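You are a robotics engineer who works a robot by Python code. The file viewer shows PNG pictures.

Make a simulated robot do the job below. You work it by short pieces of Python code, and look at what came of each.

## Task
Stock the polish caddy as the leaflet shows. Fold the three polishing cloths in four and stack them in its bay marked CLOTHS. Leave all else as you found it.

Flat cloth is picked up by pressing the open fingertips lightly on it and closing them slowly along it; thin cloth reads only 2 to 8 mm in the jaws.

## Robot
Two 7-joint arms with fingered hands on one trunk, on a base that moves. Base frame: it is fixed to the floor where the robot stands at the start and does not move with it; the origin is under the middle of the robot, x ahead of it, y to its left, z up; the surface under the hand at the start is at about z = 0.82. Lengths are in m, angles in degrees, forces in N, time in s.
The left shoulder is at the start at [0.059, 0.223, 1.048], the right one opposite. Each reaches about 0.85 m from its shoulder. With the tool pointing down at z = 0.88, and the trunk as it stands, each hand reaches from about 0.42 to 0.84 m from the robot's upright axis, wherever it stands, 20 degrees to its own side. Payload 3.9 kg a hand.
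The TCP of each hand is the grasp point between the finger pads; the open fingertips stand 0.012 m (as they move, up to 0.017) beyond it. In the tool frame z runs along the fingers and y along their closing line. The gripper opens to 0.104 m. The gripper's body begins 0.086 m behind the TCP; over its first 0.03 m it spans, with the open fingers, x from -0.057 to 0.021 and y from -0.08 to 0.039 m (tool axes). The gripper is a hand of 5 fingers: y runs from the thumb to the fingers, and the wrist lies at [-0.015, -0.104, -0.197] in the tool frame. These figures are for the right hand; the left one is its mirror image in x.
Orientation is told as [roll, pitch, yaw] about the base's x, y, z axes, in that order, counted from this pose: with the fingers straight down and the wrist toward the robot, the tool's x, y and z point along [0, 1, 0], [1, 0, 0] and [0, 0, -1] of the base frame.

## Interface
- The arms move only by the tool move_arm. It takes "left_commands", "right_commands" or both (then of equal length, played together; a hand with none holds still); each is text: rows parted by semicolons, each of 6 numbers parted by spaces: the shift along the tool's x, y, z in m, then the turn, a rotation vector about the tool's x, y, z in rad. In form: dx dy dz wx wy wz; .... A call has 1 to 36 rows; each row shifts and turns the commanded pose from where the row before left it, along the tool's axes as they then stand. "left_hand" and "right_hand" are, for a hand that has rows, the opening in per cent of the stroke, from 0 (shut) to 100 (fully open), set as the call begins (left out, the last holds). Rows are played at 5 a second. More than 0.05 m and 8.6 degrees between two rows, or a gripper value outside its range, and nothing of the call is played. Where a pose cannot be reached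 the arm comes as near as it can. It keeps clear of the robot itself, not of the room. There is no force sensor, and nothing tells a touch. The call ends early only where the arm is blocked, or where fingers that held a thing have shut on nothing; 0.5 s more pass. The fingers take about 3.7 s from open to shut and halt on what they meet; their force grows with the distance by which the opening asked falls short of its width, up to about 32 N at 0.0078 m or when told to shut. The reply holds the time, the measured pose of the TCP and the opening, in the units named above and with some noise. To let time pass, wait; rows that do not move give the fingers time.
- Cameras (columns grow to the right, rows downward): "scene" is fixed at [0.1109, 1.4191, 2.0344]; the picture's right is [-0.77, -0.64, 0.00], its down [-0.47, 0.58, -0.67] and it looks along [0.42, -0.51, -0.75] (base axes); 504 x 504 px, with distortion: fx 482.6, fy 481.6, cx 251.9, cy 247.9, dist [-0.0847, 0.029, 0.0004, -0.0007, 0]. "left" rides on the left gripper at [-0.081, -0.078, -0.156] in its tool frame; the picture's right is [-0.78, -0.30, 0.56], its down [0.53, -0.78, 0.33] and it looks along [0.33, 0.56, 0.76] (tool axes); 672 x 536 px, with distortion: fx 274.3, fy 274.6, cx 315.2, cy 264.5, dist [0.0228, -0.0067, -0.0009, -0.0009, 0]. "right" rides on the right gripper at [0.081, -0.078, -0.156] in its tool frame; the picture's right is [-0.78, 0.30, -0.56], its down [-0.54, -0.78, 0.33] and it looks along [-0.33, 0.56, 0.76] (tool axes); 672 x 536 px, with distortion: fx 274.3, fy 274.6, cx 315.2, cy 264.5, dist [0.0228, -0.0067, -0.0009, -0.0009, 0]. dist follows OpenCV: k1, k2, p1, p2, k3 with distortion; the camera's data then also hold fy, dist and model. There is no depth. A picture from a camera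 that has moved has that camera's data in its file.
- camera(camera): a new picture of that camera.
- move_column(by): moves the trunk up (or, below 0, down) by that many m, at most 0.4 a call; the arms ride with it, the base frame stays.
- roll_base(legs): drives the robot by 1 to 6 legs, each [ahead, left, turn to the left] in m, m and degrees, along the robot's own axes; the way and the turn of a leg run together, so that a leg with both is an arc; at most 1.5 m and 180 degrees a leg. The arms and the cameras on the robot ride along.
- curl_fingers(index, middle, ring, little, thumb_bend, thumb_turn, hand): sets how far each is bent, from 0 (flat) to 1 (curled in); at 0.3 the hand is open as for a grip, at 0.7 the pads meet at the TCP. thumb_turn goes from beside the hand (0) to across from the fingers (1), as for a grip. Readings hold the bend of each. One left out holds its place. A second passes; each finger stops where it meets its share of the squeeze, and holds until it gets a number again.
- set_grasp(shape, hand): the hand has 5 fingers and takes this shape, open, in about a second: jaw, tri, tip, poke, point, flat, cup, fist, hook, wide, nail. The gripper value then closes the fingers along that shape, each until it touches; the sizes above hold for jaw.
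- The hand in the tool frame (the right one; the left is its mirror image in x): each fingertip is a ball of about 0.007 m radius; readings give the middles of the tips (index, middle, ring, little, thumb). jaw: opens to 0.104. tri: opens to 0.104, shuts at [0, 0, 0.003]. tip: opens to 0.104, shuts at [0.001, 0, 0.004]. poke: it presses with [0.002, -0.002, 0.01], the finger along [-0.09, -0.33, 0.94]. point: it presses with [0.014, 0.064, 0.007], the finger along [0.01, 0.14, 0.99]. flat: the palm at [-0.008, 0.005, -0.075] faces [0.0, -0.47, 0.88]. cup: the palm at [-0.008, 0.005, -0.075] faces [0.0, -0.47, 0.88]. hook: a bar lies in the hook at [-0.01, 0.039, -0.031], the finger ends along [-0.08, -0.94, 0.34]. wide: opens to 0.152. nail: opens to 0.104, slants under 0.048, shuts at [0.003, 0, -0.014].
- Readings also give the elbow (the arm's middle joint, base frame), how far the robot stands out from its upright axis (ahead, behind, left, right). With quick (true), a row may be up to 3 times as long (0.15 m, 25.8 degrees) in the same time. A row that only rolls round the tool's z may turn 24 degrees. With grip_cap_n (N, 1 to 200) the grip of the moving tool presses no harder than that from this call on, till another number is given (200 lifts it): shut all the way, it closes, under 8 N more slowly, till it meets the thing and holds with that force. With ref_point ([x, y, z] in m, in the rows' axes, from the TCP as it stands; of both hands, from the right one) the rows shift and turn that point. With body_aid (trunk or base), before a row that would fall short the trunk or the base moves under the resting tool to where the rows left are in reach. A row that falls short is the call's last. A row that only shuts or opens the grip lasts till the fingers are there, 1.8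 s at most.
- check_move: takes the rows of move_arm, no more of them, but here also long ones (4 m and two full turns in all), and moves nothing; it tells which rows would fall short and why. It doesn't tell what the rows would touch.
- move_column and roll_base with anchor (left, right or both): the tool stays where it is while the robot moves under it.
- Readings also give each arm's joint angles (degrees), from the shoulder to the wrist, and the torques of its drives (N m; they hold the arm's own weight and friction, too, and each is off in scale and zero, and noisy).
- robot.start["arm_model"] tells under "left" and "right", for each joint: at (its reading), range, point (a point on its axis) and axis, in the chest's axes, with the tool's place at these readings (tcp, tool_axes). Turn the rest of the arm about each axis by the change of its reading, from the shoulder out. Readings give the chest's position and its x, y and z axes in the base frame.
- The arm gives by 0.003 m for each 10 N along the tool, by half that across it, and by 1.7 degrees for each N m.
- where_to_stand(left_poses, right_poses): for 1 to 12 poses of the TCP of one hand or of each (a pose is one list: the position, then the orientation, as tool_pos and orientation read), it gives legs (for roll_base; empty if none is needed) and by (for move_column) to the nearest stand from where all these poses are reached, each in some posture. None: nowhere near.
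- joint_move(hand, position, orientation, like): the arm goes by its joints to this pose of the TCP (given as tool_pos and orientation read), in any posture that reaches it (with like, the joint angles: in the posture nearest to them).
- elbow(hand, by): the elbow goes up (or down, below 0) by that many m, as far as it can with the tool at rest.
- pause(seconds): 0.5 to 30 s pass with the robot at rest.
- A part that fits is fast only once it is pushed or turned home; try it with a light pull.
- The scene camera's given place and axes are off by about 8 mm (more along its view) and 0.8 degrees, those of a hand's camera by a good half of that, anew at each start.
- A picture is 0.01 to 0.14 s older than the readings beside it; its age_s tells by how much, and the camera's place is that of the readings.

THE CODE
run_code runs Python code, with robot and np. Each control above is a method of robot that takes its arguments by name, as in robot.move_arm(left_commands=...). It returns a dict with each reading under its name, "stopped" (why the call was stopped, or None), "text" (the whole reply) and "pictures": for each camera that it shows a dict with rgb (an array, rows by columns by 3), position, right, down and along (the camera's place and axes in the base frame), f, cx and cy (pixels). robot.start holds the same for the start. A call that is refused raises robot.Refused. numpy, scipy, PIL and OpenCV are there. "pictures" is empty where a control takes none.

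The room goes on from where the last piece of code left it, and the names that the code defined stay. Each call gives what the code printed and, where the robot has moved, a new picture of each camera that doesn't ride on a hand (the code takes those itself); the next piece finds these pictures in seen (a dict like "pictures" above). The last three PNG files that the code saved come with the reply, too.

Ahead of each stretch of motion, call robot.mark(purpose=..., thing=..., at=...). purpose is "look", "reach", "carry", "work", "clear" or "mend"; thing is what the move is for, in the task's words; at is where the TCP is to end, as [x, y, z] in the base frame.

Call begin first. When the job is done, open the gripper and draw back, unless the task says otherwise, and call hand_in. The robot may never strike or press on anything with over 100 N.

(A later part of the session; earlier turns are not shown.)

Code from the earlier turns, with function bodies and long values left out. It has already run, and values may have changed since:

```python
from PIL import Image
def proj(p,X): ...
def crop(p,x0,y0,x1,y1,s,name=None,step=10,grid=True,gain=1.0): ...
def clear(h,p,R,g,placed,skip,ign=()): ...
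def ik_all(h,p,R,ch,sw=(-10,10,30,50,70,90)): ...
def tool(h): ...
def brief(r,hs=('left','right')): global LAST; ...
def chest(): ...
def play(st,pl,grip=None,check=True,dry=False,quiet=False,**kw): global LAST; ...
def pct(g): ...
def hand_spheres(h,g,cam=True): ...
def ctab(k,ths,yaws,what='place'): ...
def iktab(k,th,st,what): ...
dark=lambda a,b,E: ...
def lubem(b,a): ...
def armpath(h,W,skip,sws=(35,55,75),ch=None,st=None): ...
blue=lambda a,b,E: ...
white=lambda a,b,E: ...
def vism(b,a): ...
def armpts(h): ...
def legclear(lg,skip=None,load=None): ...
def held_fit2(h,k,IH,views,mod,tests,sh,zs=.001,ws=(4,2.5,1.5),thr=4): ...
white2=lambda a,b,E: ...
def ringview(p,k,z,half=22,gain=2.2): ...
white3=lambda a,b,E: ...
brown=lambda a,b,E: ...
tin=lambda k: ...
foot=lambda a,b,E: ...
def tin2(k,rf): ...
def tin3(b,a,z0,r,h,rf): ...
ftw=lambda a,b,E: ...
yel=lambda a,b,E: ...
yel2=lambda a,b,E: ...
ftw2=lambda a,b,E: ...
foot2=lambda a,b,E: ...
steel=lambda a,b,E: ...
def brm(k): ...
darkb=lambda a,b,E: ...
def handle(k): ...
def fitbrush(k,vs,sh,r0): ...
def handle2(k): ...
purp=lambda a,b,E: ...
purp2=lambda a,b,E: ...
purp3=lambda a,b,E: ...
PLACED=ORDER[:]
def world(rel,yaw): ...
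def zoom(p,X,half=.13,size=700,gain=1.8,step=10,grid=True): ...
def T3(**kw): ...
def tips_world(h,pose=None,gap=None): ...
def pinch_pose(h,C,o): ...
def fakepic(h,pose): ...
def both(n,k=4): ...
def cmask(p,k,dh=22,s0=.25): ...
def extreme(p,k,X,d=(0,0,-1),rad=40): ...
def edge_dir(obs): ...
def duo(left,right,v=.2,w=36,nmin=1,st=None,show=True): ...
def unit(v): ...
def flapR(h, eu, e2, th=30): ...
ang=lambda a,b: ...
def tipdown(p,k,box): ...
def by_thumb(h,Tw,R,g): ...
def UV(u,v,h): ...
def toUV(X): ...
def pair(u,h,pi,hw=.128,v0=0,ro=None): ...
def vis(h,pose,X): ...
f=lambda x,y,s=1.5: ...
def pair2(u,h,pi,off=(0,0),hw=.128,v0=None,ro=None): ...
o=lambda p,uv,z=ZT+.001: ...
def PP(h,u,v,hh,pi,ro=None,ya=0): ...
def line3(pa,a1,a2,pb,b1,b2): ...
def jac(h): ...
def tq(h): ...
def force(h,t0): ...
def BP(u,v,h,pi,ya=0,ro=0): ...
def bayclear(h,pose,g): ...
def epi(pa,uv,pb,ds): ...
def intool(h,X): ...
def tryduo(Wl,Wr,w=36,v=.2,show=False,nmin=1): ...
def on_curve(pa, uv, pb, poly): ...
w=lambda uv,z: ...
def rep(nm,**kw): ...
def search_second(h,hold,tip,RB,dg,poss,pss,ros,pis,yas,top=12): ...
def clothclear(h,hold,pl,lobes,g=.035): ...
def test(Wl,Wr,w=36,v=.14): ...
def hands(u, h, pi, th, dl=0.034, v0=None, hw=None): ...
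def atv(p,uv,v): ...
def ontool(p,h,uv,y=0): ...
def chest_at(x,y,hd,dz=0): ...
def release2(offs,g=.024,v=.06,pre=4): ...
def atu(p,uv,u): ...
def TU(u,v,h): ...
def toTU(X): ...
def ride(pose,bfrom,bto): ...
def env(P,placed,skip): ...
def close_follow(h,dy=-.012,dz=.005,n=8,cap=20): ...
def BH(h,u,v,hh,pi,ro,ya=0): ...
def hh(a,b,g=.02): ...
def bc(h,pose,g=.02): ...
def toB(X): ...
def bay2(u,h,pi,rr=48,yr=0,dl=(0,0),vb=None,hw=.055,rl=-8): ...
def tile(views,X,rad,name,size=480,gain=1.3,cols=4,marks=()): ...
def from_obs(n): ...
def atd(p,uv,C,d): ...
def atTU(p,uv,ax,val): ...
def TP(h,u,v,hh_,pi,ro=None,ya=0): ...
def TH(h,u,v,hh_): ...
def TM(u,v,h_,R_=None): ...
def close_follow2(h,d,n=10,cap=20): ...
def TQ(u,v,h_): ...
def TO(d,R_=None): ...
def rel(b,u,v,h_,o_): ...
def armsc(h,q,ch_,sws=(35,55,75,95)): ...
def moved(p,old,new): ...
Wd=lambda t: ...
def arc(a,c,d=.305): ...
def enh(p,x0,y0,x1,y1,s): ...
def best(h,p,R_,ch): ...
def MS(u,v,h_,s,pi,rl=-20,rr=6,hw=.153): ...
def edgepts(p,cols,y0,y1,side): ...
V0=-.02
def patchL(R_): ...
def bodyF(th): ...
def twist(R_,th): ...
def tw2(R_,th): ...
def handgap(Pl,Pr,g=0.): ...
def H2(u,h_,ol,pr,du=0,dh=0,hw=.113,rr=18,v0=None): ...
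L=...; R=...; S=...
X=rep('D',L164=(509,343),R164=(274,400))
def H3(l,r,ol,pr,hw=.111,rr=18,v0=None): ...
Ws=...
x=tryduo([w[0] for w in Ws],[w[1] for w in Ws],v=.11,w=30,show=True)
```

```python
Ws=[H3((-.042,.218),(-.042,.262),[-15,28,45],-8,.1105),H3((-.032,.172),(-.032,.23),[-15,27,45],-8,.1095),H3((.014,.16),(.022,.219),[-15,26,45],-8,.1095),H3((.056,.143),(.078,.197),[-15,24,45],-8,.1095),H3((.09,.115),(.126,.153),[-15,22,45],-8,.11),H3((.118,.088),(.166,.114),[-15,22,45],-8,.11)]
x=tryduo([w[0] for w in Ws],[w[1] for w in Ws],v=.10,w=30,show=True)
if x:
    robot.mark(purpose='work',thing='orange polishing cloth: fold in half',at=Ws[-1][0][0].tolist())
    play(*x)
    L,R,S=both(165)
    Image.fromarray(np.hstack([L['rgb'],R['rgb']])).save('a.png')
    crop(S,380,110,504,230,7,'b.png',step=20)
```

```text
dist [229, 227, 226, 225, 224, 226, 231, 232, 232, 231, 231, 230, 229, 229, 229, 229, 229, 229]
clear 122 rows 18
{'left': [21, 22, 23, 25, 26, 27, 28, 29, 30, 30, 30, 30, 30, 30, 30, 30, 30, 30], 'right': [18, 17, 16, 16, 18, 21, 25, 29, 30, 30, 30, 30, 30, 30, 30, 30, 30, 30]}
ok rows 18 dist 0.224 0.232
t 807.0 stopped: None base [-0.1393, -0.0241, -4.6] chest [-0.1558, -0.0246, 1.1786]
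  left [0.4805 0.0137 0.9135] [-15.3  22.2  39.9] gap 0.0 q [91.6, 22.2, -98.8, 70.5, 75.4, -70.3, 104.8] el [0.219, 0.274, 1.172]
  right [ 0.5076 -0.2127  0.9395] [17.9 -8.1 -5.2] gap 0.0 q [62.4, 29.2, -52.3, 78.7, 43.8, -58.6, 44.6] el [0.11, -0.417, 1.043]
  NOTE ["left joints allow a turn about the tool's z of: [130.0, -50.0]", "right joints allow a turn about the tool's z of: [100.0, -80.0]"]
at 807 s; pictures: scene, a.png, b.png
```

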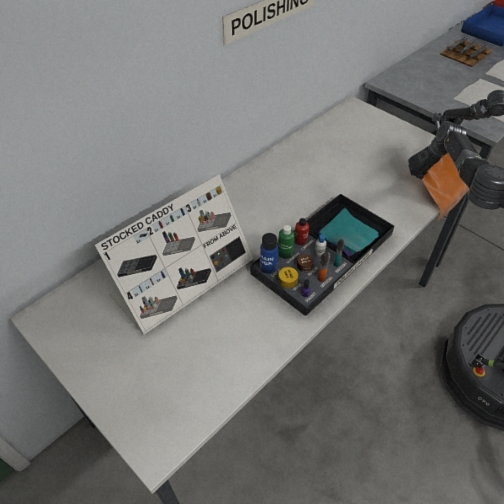

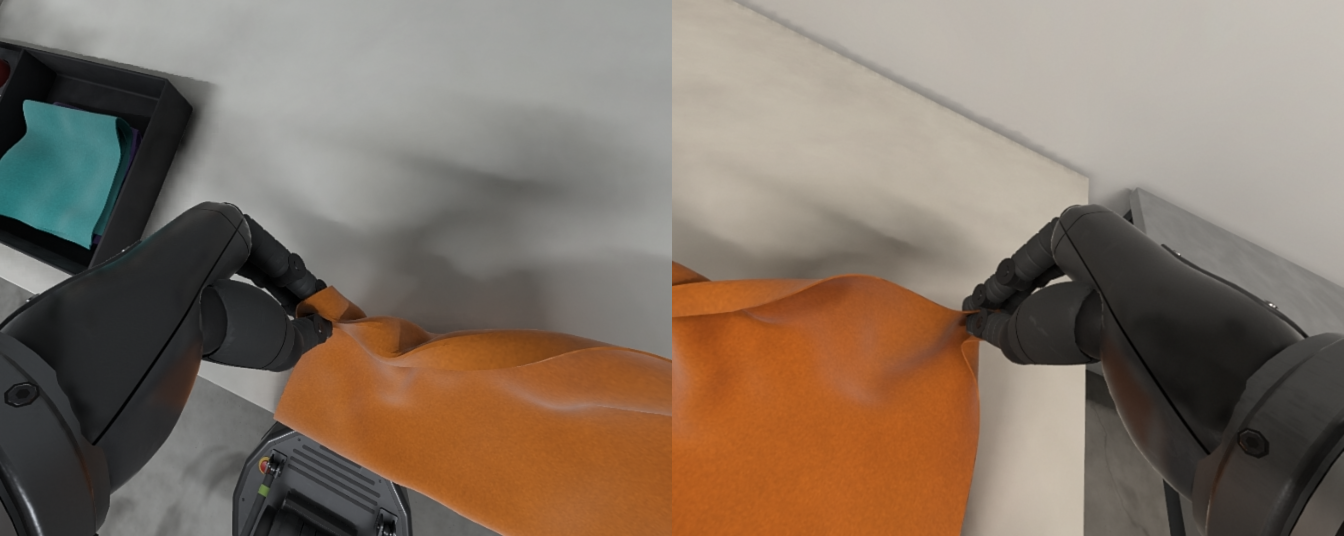

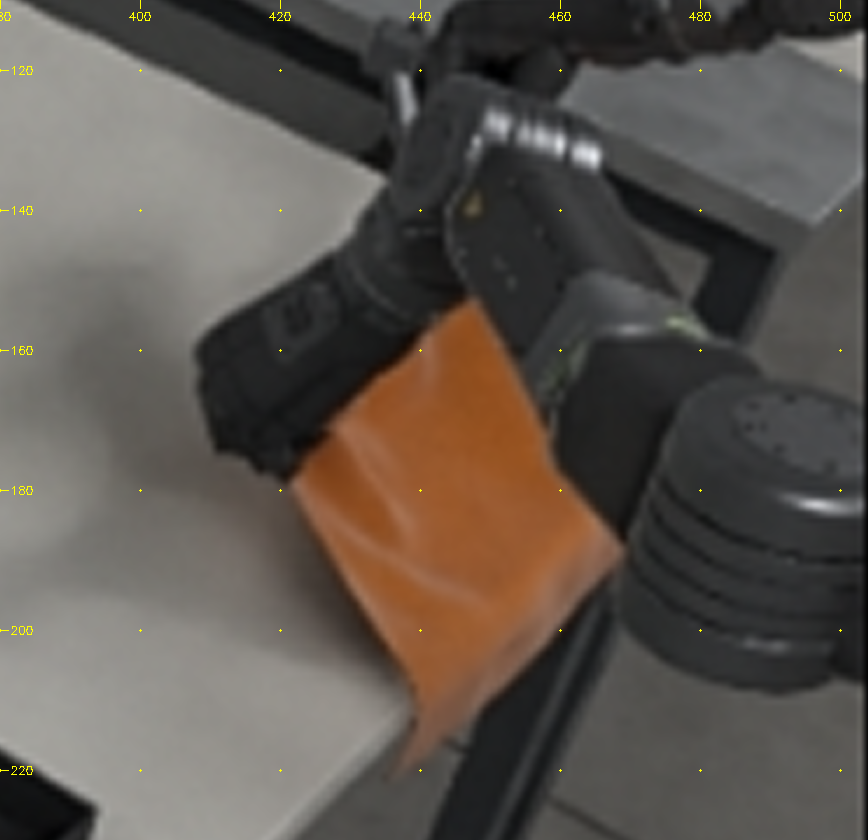

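```python
crop(S,425,175,480,230,16,'a.png',step=10,gain=1.3)
crop(L,250,270,672,536,4.2,'b.png',step=20,gain=1.4)
for uv in[(436,221),(446,212),(455,203),(465,193)]:
    print(uv,atTU(S,uv,0,-.015),atTU(S,uv,0,-.025))
for uv in[(274,414),(277,420),(350,458),(450,510),(500,534)]: print(uv,atTU(L,uv,2,-.01))
print('left side',atTU(L,(283,392),2,.006),atTU(L,(292,372),2,.012),'table',atTU(L,(200,376),2,0),atTU(L,(270,412),2,0))
for uv in[(291,530),(300,480),(307,420)]: print(uv,atTU(R,uv,2,.01),atTU(R,uv,2,.04))
```

```text
(436, 221) [-0.015   0.1477 -0.0204] [-0.025   0.1847  0.0139]
(446, 212) [-0.015   0.0676 -0.0317] [-0.025   0.1069  0.0029]
(455, 203) [-0.015  -0.0034 -0.0342] [-0.025   0.0379  0.0004]
(465, 193) [-0.015  -0.0863 -0.0373] [-0.025  -0.0427 -0.0026]
(274, 414) [-0.0005  0.1121 -0.01  ]
(277, 420) [-0.0044  0.1071 -0.01  ]
(350, 458) [-0.0046  0.0293 -0.01  ]
(450, 510) [-0.0046 -0.0616 -0.01  ]
(500, 534) [-0.0033 -0.1013 -0.01  ]
left side [0.0294 0.1082 0.006 ] [0.0519 0.1055 0.012 ] table [0.0051 0.1983 0.    ] [0.0044 0.1146 0.    ]
(291, 530) [ 0.0618 -0.1824  0.01  ] [ 0.0625 -0.1735  0.04  ]
(300, 480) [ 0.09   -0.1804  0.01  ] [ 0.0874 -0.1718  0.04  ]
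(307, 420) [ 0.1308 -0.1741  0.01  ] [ 0.1236 -0.1662  0.04  ]
at 807 s; pictures: a.png, b.png
```

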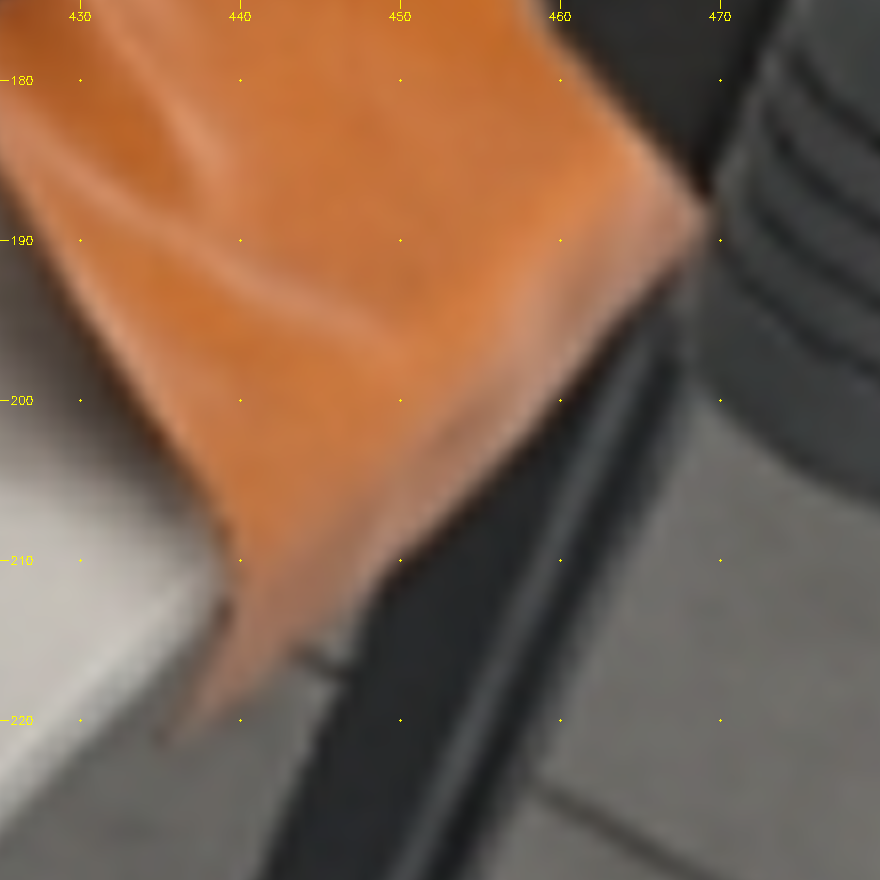

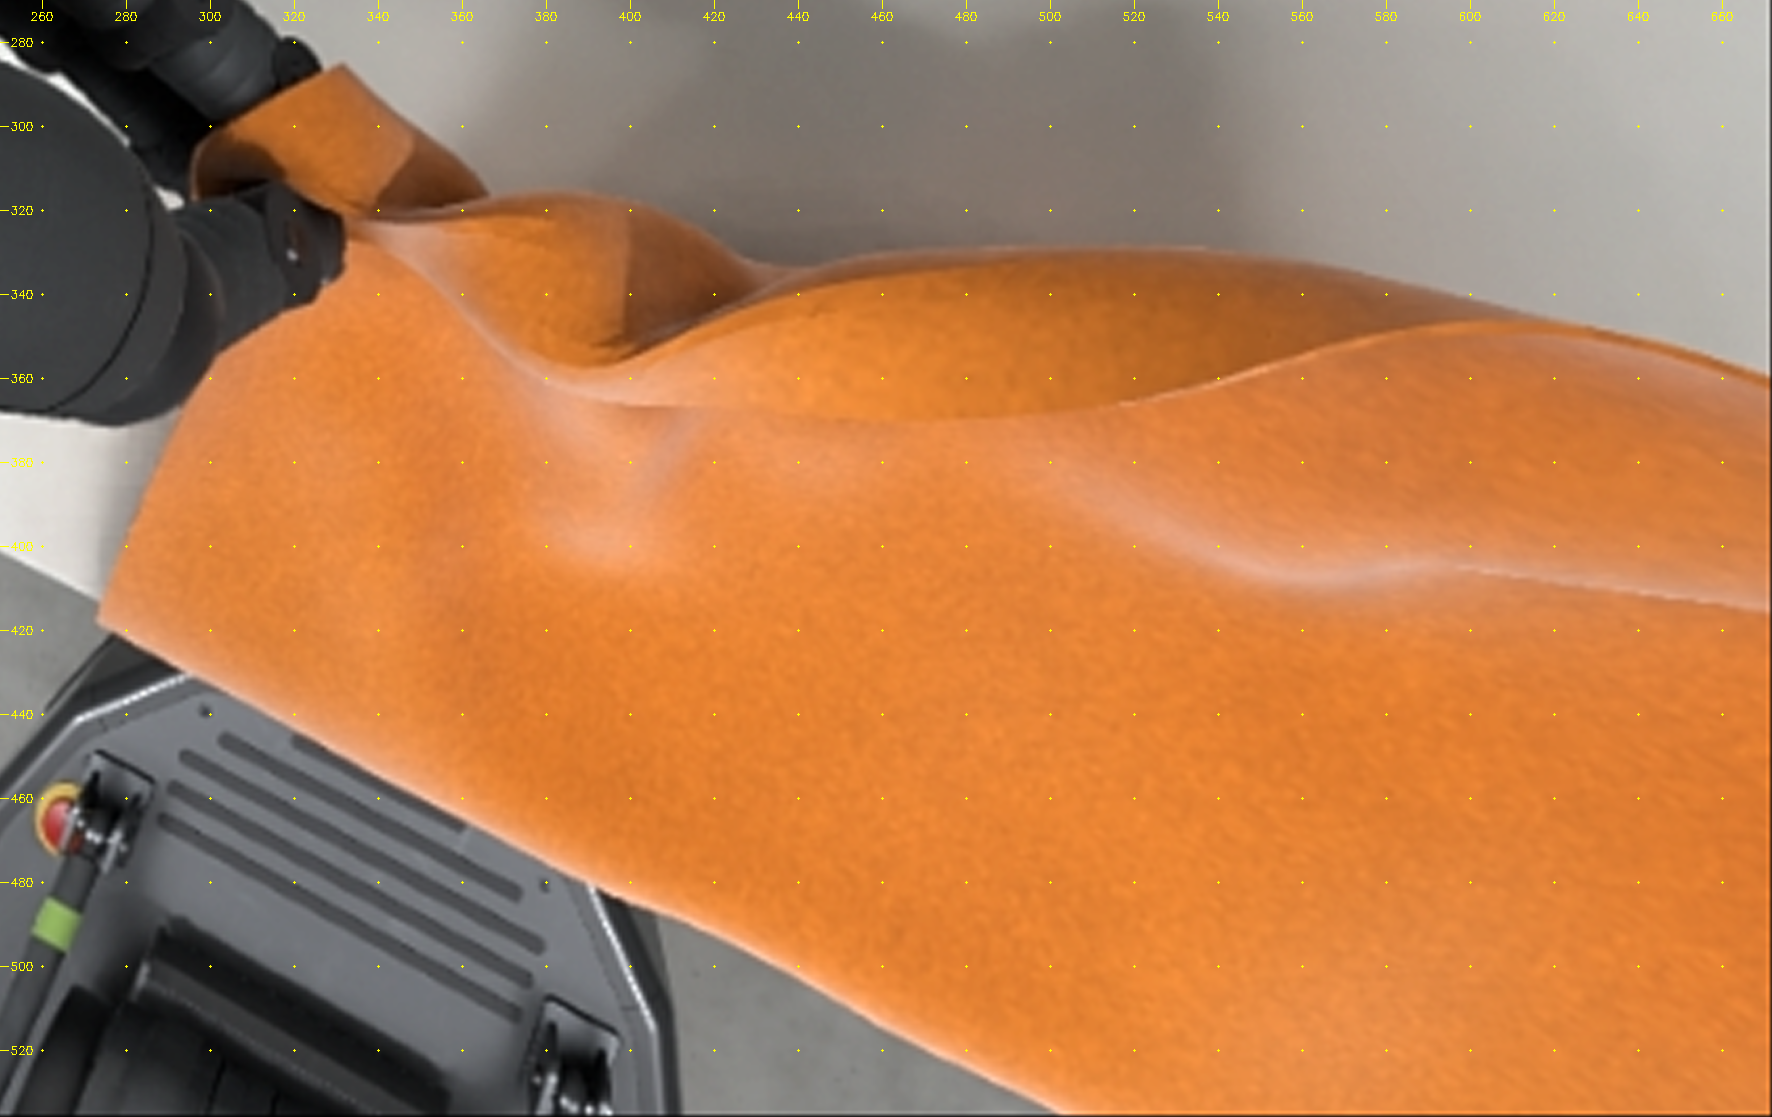

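```python
Ws=[H3((.160,.086),(.213,.11),[-15,22,45],-8,.11)]
x=tryduo([w[0] for w in Ws],[w[1] for w in Ws],v=.06,w=30,show=True)
if x:
    play(*x)
    L,R,S=both(166)
    Image.fromarray(np.hstack([L['rgb'],R['rgb']])).save('a.png')
    crop(S,410,160,480,230,12,'b.png',step=10,gain=1.3)
```

```text
dist [229, 230, 230, 230, 230, 230]
clear 120 rows 6
{'left': [30, 30, 30, 30, 30, 30], 'right': [30, 30, 30, 30, 30, 30]}
ok rows 6 dist 0.229 0.23
t 809.5 stopped: None base [-0.1393, -0.0241, -4.6] chest [-0.1555, -0.0246, 1.1785]
  left [0.5224 0.0121 0.9117] [-15.2  21.8  39.9] gap 0.0 q [90.8, 15.8, -98.5, 55.2, 78.3, -68.4, 95.6] el [0.225, 0.238, 1.167]
  right [ 0.5552 -0.2158  0.9352] [17.9 -8.1 -5.2] gap 0.0 q [66.8, 22.3, -52.2, 62.2, 47.0, -53.6, 35.9] el [0.136, -0.383, 1.057]
  NOTE ["left joints allow a turn about the tool's z of: [110.0, -30.0]", "right joints allow a turn about the tool's z of: [70.0, -50.0]"]
at 810 s; pictures: scene, a.png, b.png
```

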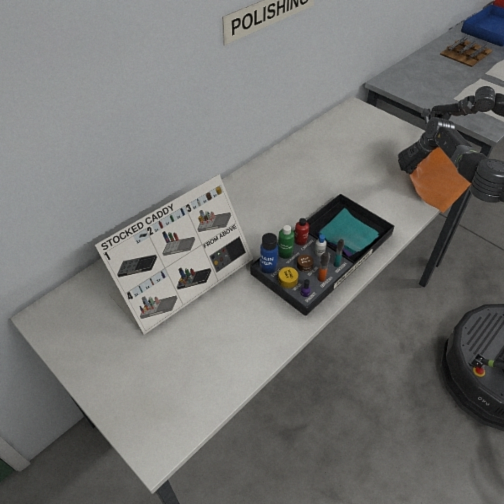

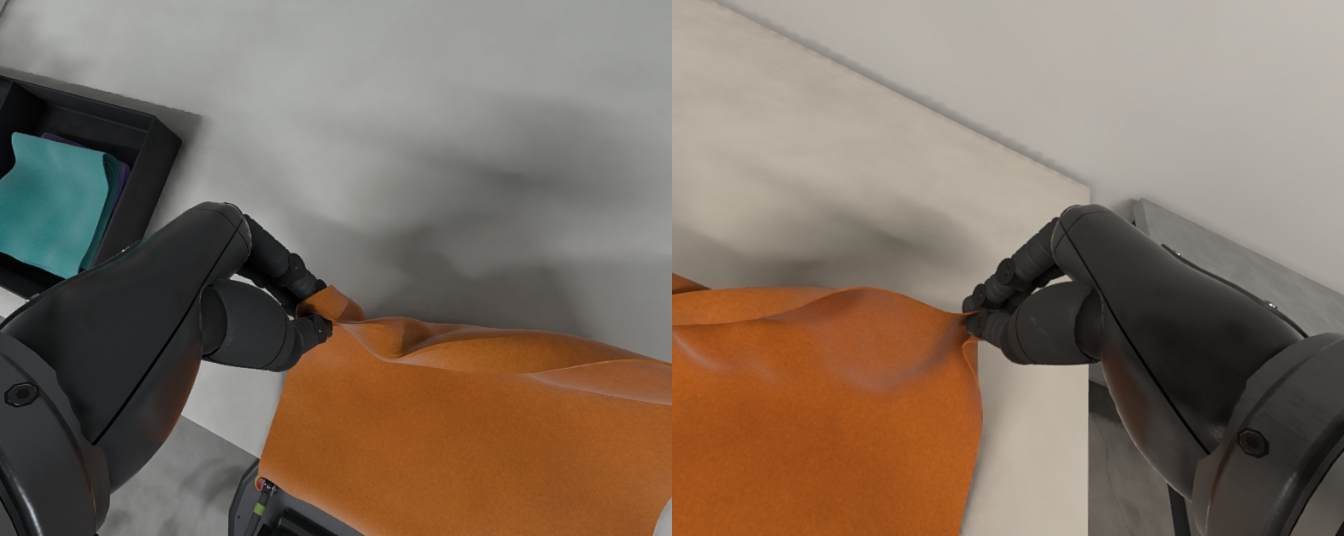

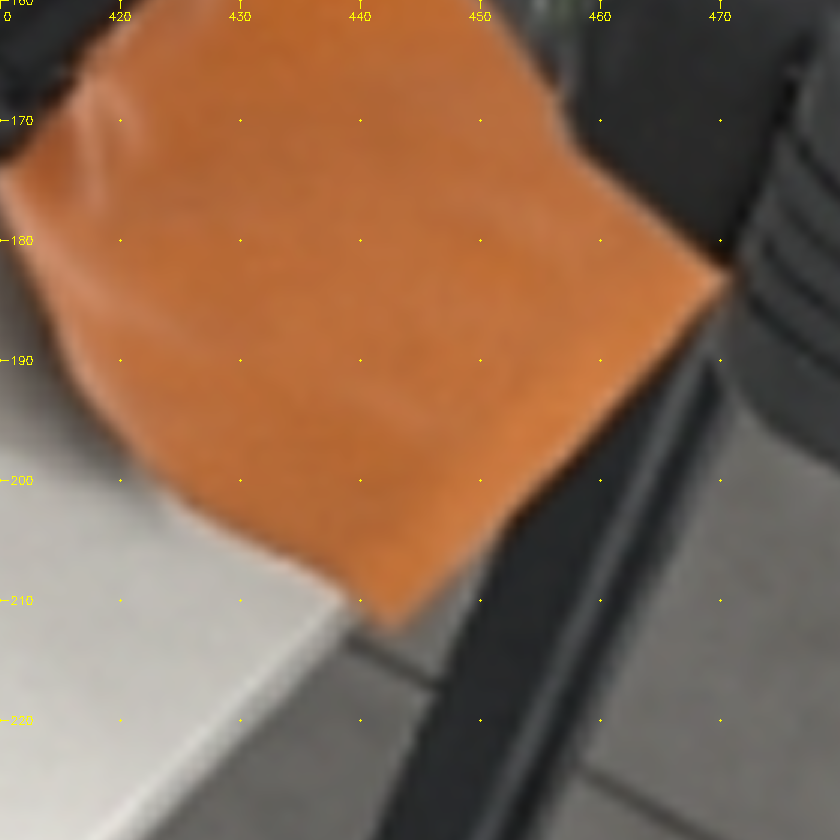

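```python
X=rep('C2',L166=(256.5,474),S166=(442.7,212.7));print(toTU(X))
for uv in[(442.7,212.7),(452,204),(460,195),(469,185)]: print(uv,atTU(S,uv,2,-.005))
for uv in[(256.5,474),(300,499),(360,533)]: print(uv,atTU(L,uv,2,-.005))
print('table',atTU(L,(190,419),2,0),atTU(L,(255,457),2,0),atTU(S,(420,226.5),2,0),atTU(S,(437,210.5),2,0))
print('left side',[atTU(L,uv,2,.004) for uv in[(262,455),(272,425),(281,395)]])
print('right side',[atTU(R,uv,2,.006) for uv in[(288,534),(300,480)]])
```

```text
C2 [0.3491 0.0428 0.8155] err 1.7 rel [ 0.028  0.011 -0.293] d 0.294
[-0.0145  0.109  -0.0068]
(442.7, 212.7) [-0.0158  0.1097 -0.005 ]
(452, 204) [-0.018   0.0442 -0.005 ]
(460, 195) [-0.0159 -0.0219 -0.005 ]
(469, 185) [-0.0139 -0.0989 -0.005 ]
(256.5, 474) [-0.0119  0.1094 -0.005 ]
(300, 499) [-0.0116  0.0629 -0.005 ]
(360, 533) [-0.0109  0.005  -0.005 ]
table [0.0058 0.193  0.    ] [0.0043 0.1155 0.    ] [0.006  0.2334 0.    ] [0.0033 0.1199 0.    ]
left side [array([0.0116, 0.109 , 0.004 ]), array([0.0398, 0.1099, 0.004 ]), array([0.0683, 0.1116, 0.004 ])]
right side [array([ 0.1071, -0.1799,  0.006 ]), array([ 0.1376, -0.1794,  0.006 ])]
at 810 s; pictures: none, as the robot has not moved
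```

```python
def H4(l,ol,r,pr,rr=18): return TP('left',l[0],l[1],l[2],ol[1],ol[0],ol[2]),TP('right',r[0],r[1],r[2],pr,rr)
Ws=[H4((.152,.087,.076),[-12,33,58],(.18,-.137,.113),-8),H4((.135,.084,.073),[-7,44,70],(.148,-.142,.115),-10),H4((.11,.081,.072),[-3,52,80],(.108,-.147,.106),-13)]
x=tryduo([w[0] for w in Ws],[w[1] for w in Ws],v=.07,w=26,show=True)
print([round(clear('left',*p,0.,PLACED,None)[0]*1000) for p in x[1]['left']] if x else '')
armpath('left',[w[0] for w in Ws],None,sws=(55,75,90))
print(tw2(Ws[-1][0][1],20))
for s in ik_all('left',*Ws[-1][0],chest()):
    if s['fl']==0: print(s['sw'],s['q'].round(),round(s['mg']))
```

```text
dist [231, 231, 232, 232, 233, 234, 235, 235, 235, 234]
clear 128 rows 10
{'left': [30, 30, 30, 30, 30, 30, 30, 30, 30, 30], 'right': [30, 30, 30, 30, 30, 30, 30, 30, 30, 30]}
ok rows 10 dist 0.231 0.235
[71, 68, 64, 62, 60, 56, 53, 49, 46, 45]
arm {55: (195, 24), 75: (204, 32), 90: (213, 36)}
(np.float64(-78.60567034591773), np.float64(27.43581767743971))
-10 [  59.   -8.    7.   53.    5. -109.   87.] 6
10 [  60.    1.  -11.   53.   26. -106.   96.] 9
30 [  63.    9.  -30.   53.   46. -101.  104.] 14
50 [ 68.  15. -49.  53.  64. -94. 109.] 21
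70 [ 76.  20. -69.  53.  82. -85. 112.] 30
90 [ 85.  21. -90.  53. 100. -76. 111.] 39
at 810 s; pictures: scene
```

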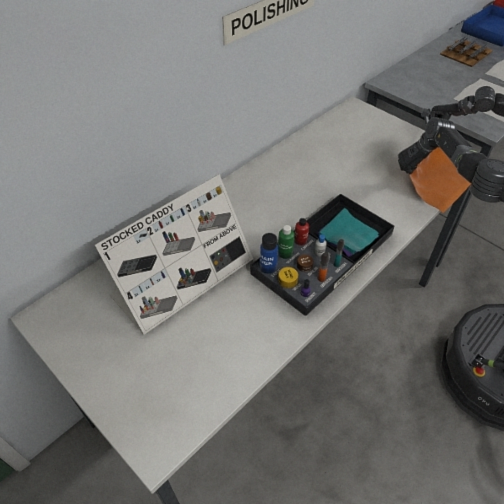

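```python
Ws=[H4((.152,.085,.076),[-12,33,58],(.18,-.136,.113),-8),H4((.135,.081,.073),[-7,44,70],(.148,-.141,.115),-10),H4((.11,.079,.072),[-3,52,80],(.108,-.146,.106),-13)]
x=tryduo([w[0] for w in Ws],[w[1] for w in Ws],v=.07,w=26,show=True)
if x:
    robot.mark(purpose='work',thing='orange polishing cloth: fold in half',at=Ws[-1][0][0].tolist())
    play(*x)
    L,R,S=both(167)
    Image.fromarray(np.hstack([L['rgb'],R['rgb']])).save('a.png')
    crop(L,240,200,600,536,4.5,'b.png',step=20,gain=1.4)
    crop(S,400,140,490,230,10,'c.png',step=10,gain=1.3)
```

```text
dist [231, 230, 229, 229, 230, 230, 231, 231, 232, 232]
clear 128 rows 10
{'left': [30, 30, 30, 30, 30, 30, 30, 30, 30, 30], 'right': [30, 30, 30, 30, 30, 30, 30, 30, 30, 30]}
ok rows 10 dist 0.229 0.232
t 812.0 stopped: None base [-0.1393, -0.024, -4.6] chest [-0.1564, -0.0247, 1.179]
  left [0.4701 0.0044 0.8962] [-2.4 51.7 75.6] gap 0.0 q [83.8, 20.6, -88.4, 53.5, 97.5, -76.8, 113.1] el [0.218, 0.265, 1.134]
  right [ 0.4486 -0.2231  0.9319] [ 18.2 -12.5  -4.9] gap 0.0 q [53.4, 38.9, -50.8, 97.1, 37.2, -57.3, 52.9] el [0.059, -0.461, 1.022]
  NOTE ["left joints allow a turn about the tool's z of: [150.0, -20.0]", "right joints allow a turn about the tool's z of: [160.0, -130.0]"]
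at 813 s; pictures: scene, a.png, b.png, c.png
```

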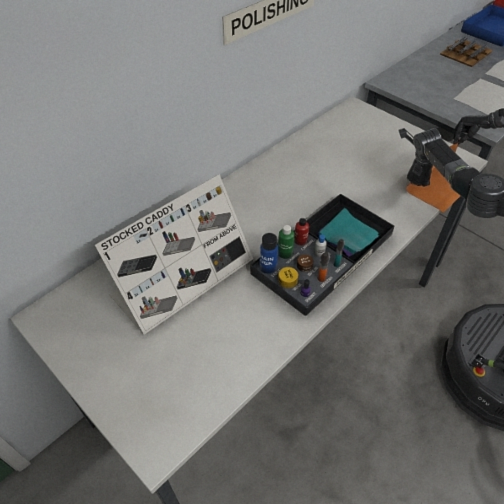

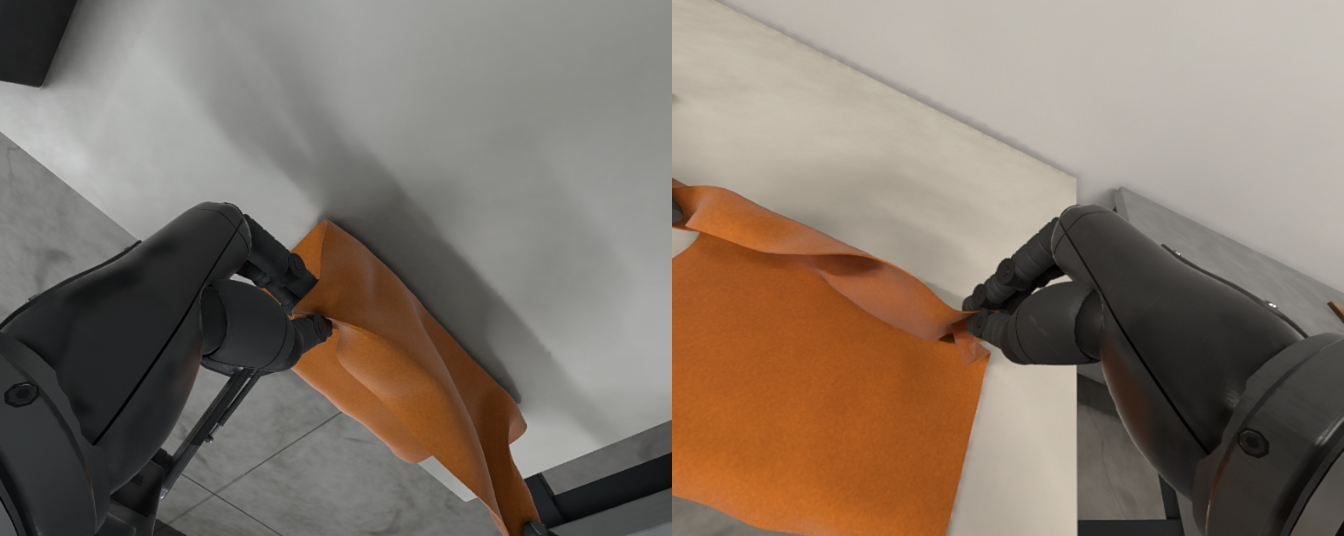

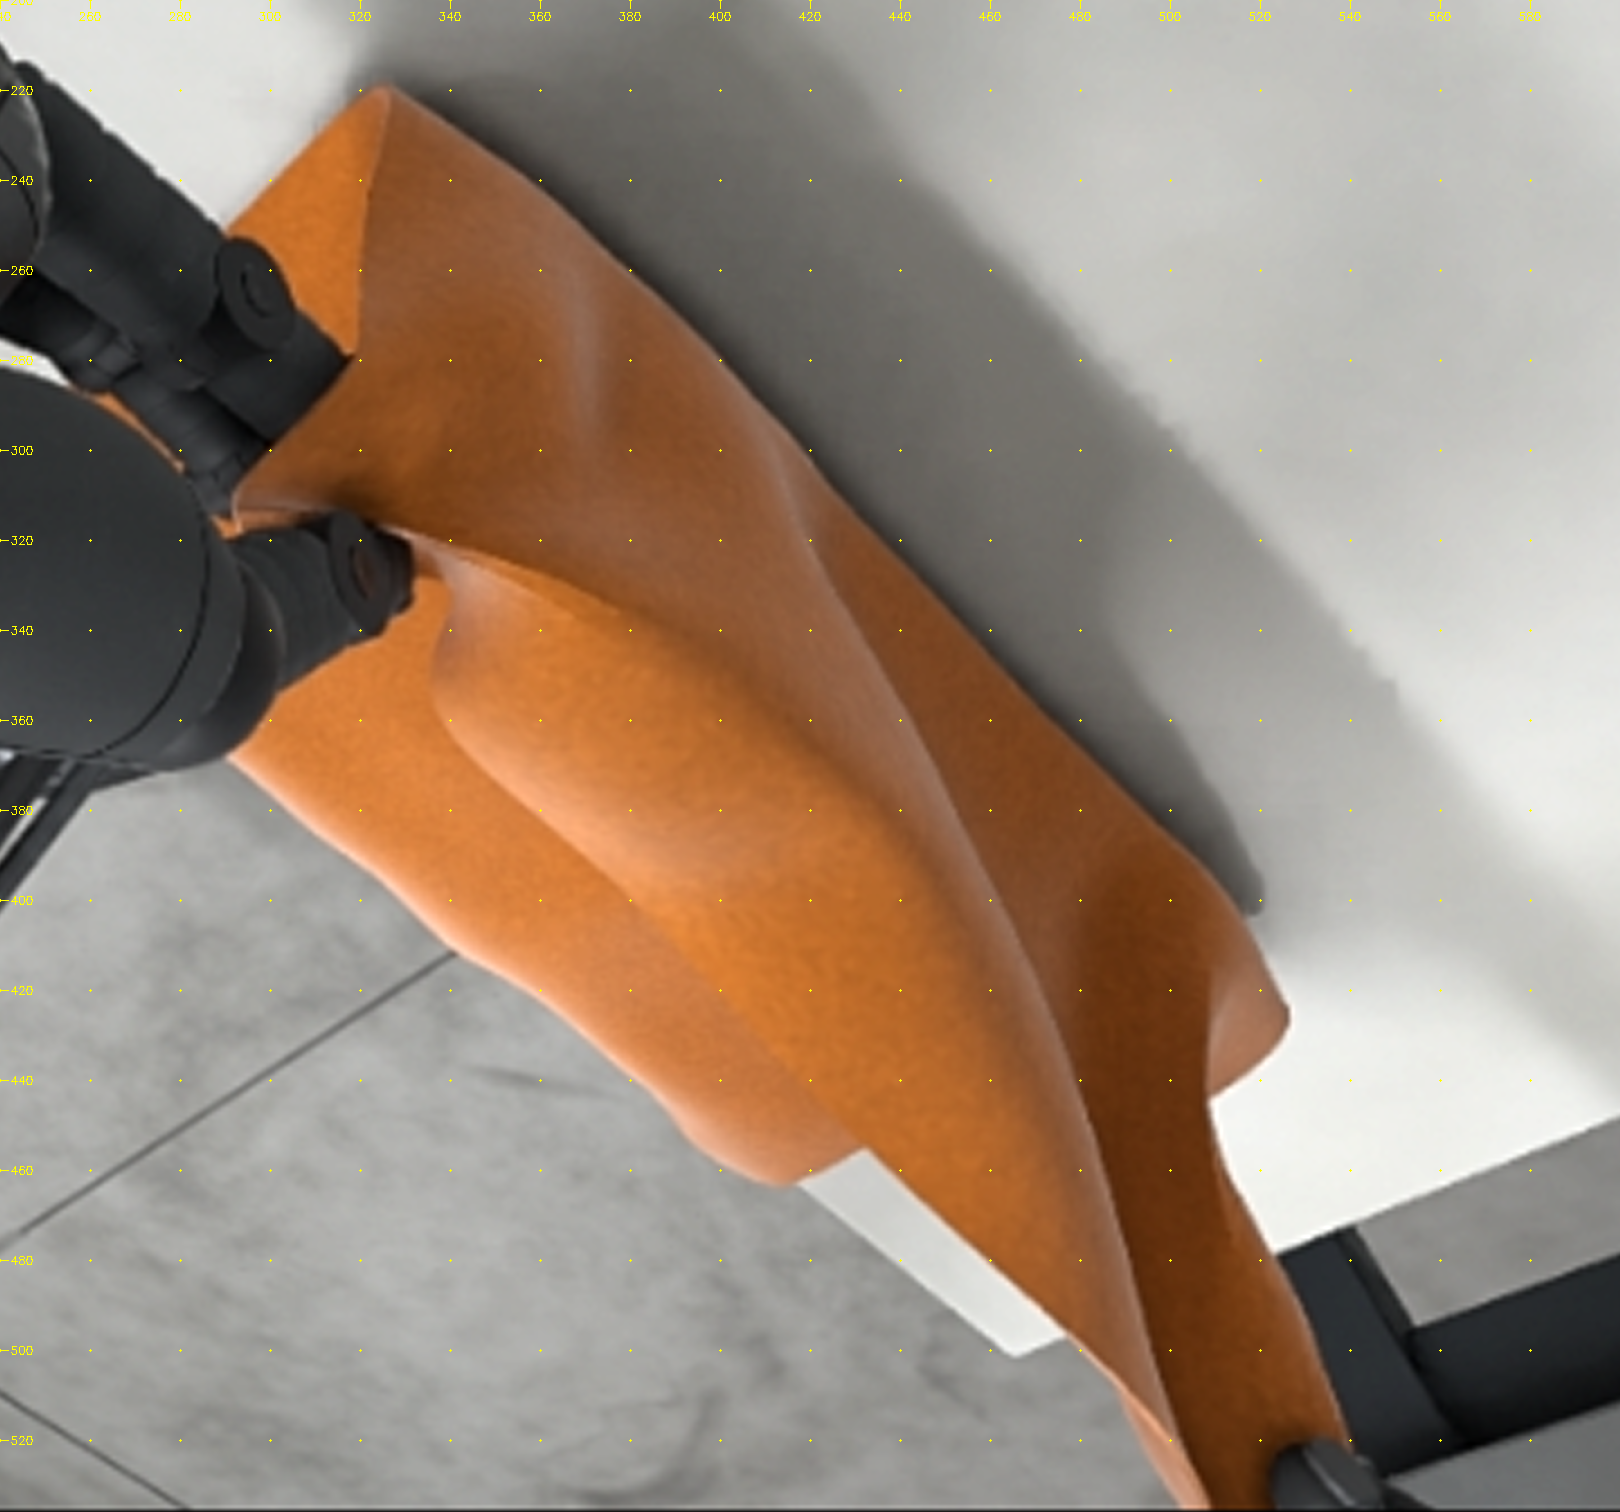

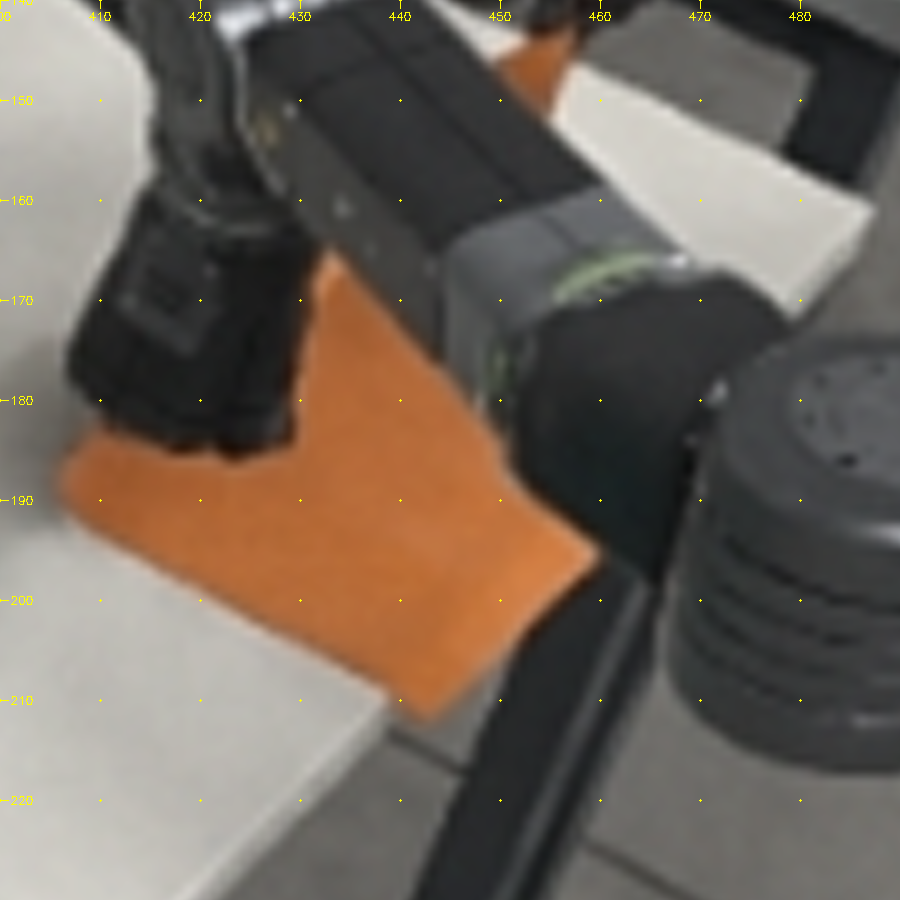

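```python
print('crease',[atTU(L,uv,2,.014).tolist() for uv in[(325,219),(400,281),(460,339),(505,391),(526,425)]])
print('bottom L',[atTU(L,uv,2,-.008).tolist() for uv in[(292,368),(340,409),(380,440),(395,455),(412,463)]])
print('table L',[atTU(L,uv,2,0).tolist() for uv in[(418,464),(464,501),(50,172),(120,228)]])
print('bottom R',[atTU(R,uv,2,-.008).tolist() for uv in[(2,497),(40,508),(80,527),(120,533)]])
print('right side R',[atTU(R,uv,2,.004).tolist() for uv in[(275,534),(290,470),(305,405),(316,360)]])
print('crease S',atTU(S,(405.7,188.5),1,.112))
print('e1',[ontool(L,'left',uv,-.0).tolist() for uv in[(292,312),(318,280),(338,330),(337,355)]])
crop(R,0,160,360,400,5,'a.png',step=20,gain=1.4)
```

```text
crease [[0.1477, 0.1129, 0.014], [0.1548, 0.0301, 0.014], [0.1556, -0.0519, 0.014], [0.1504, -0.1302, 0.014], [0.1405, -0.1826, 0.014]]
bottom L [[-0.0054, 0.0164, -0.008], [-0.0086, -0.0645, -0.008], [-0.0076, -0.1345, -0.008], [-0.0113, -0.1671, -0.008], [-0.0044, -0.1918, -0.008]]
table L [[0.0067, -0.1865, 0.0], [0.0068, -0.2793, 0.0], [0.0066, 0.3056, 0.0], [0.0057, 0.2376, -0.0]]
bottom R [[-0.0161, -0.0219, -0.008], [-0.0152, -0.044, -0.008], [-0.0172, -0.0702, -0.008], [-0.0143, -0.0928, -0.008]]
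right side R [[0.0078, -0.1849, 0.004], [0.0431, -0.1842, 0.004], [0.0909, -0.1831, 0.004], [0.1349, -0.1827, 0.004]]
crease S [0.1431 0.112  0.0122]
e1 [[0.0052, 0.0, -0.017], [-0.0258, 0.0, -0.0311], [0.0088, 0.0, 0.0474], [0.0452, 0.0, 0.1046]]
at 813 s; pictures: a.png
```

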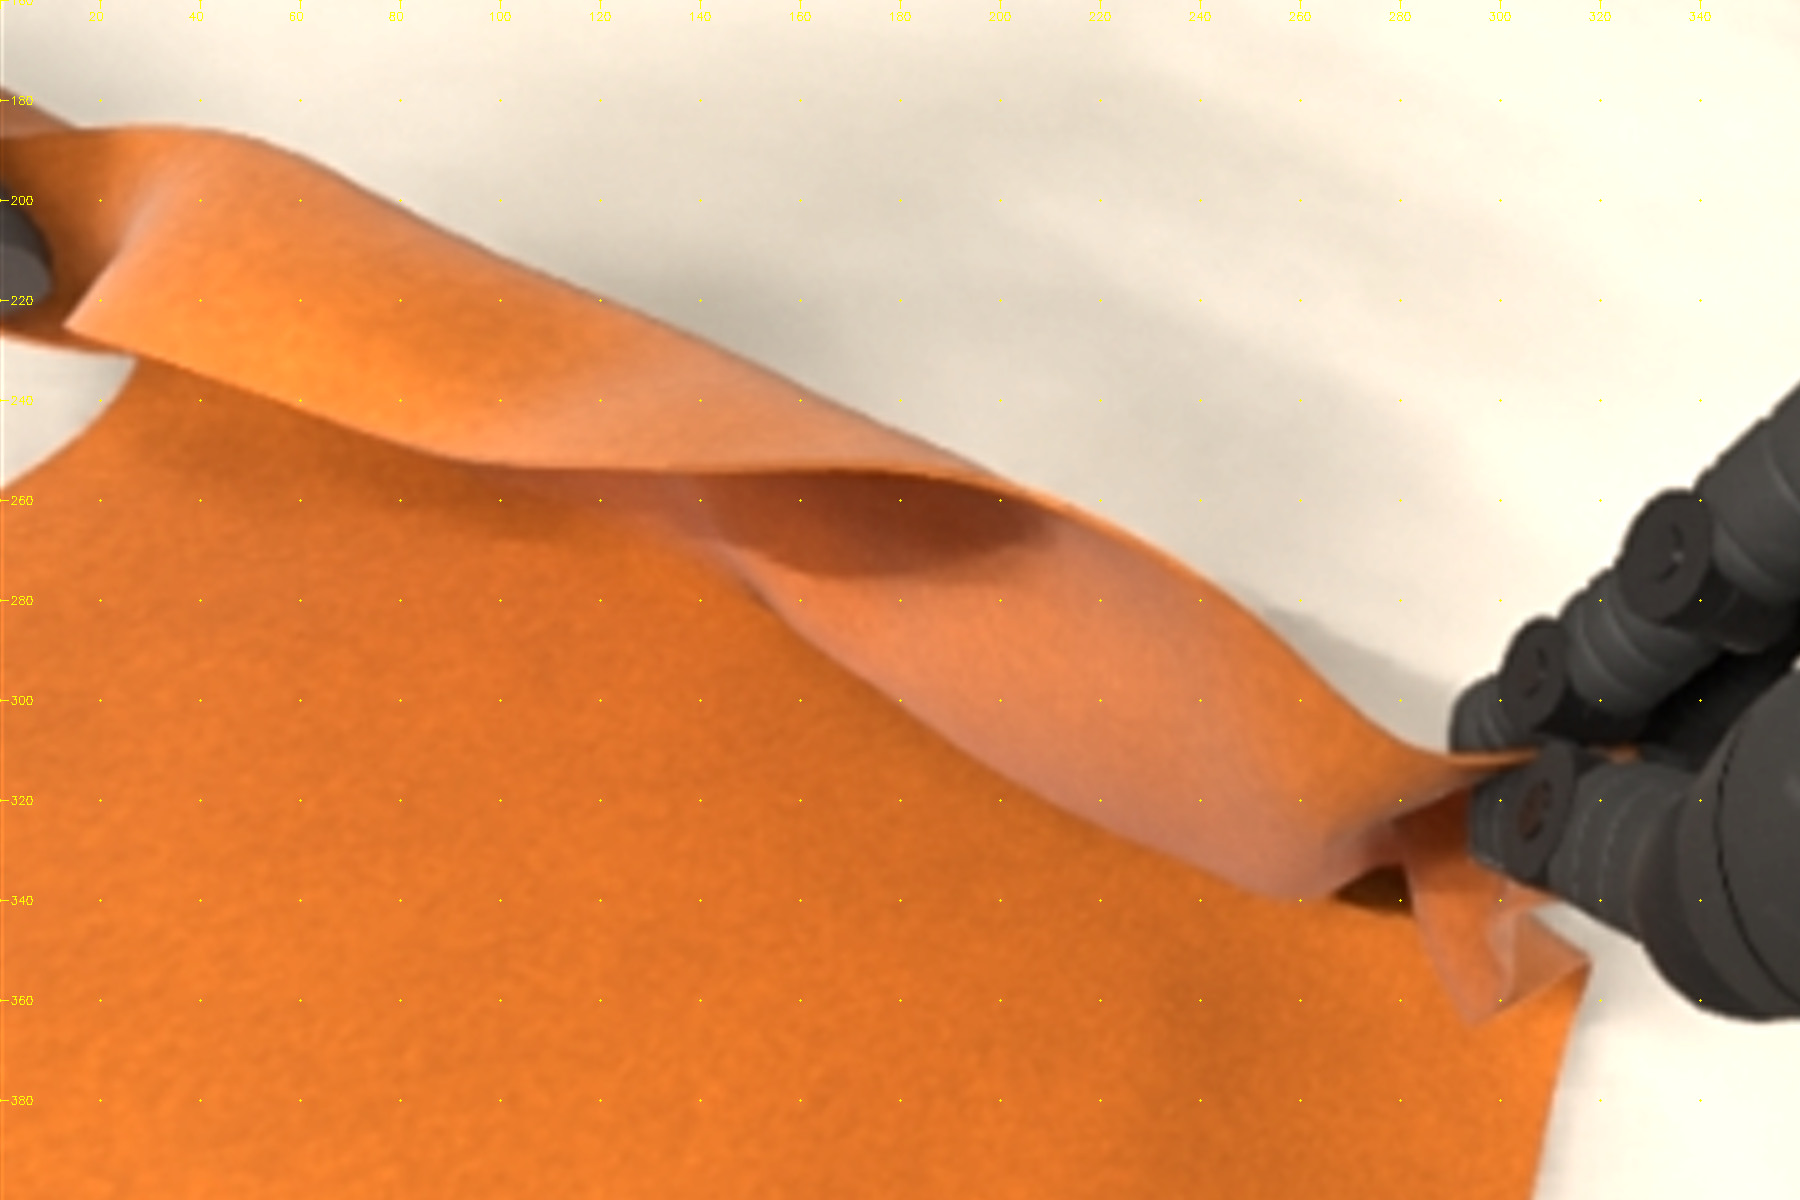

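```python
Ws=[H4((.078,.081,.064),[-3,50,80],(.08,-.151,.088),-17),H4((.048,.082,.048),[-2,46,80],(.056,-.154,.062),-21)]
x=tryduo([w[0] for w in Ws],[w[1] for w in Ws],v=.06,w=26,show=True)
print([round(clear('left',*p,0.,PLACED,None)[0]*1000) for p in x[1]['left']] if x else '')
if x:
    play(*x)
    L,R,S=both(168)
    Image.fromarray(np.hstack([L['rgb'],R['rgb']])).save('a.png')
    crop(L,220,160,620,536,4.2,'b.png',step=20,gain=1.4)
    crop(S,400,140,490,230,10,'c.png',step=10,gain=1.3)
```

```text
dist [232, 234, 236, 237, 238, 239, 240, 240]
clear 202 rows 8
{'left': [30, 30, 30, 30, 30, 30, 30, 30], 'right': [30, 30, 30, 30, 30, 30, 30, 30]}
ok rows 8 dist 0.232 0.24
[45, 43, 41, 39, 36, 32, 28, 26]
t 814.6 stopped: None base [-0.1393, -0.0241, -4.6] chest [-0.1569, -0.0247, 1.179]
  left [0.4095 0.0128 0.8723] [-1.9 46.1 75. ] gap 0.0 q [82.9, 28.4, -91.8, 74.9, 90.2, -75.3, 127.0] el [0.205, 0.307, 1.13]
  right [ 0.3955 -0.2266  0.8871] [ 18.  -21.2  -4.9] gap 0.0 q [37.1, 44.5, -48.1, 109.4, 17.7, -48.7, 62.7] el [-0.006, -0.481, 0.986]
  NOTE ["left joints allow a turn about the tool's z of: [80.0, -60.0]", "right joints allow a turn about the tool's z of: [90.0, -40.0]"]
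at 815 s; pictures: scene, a.png, b.png, c.png
```

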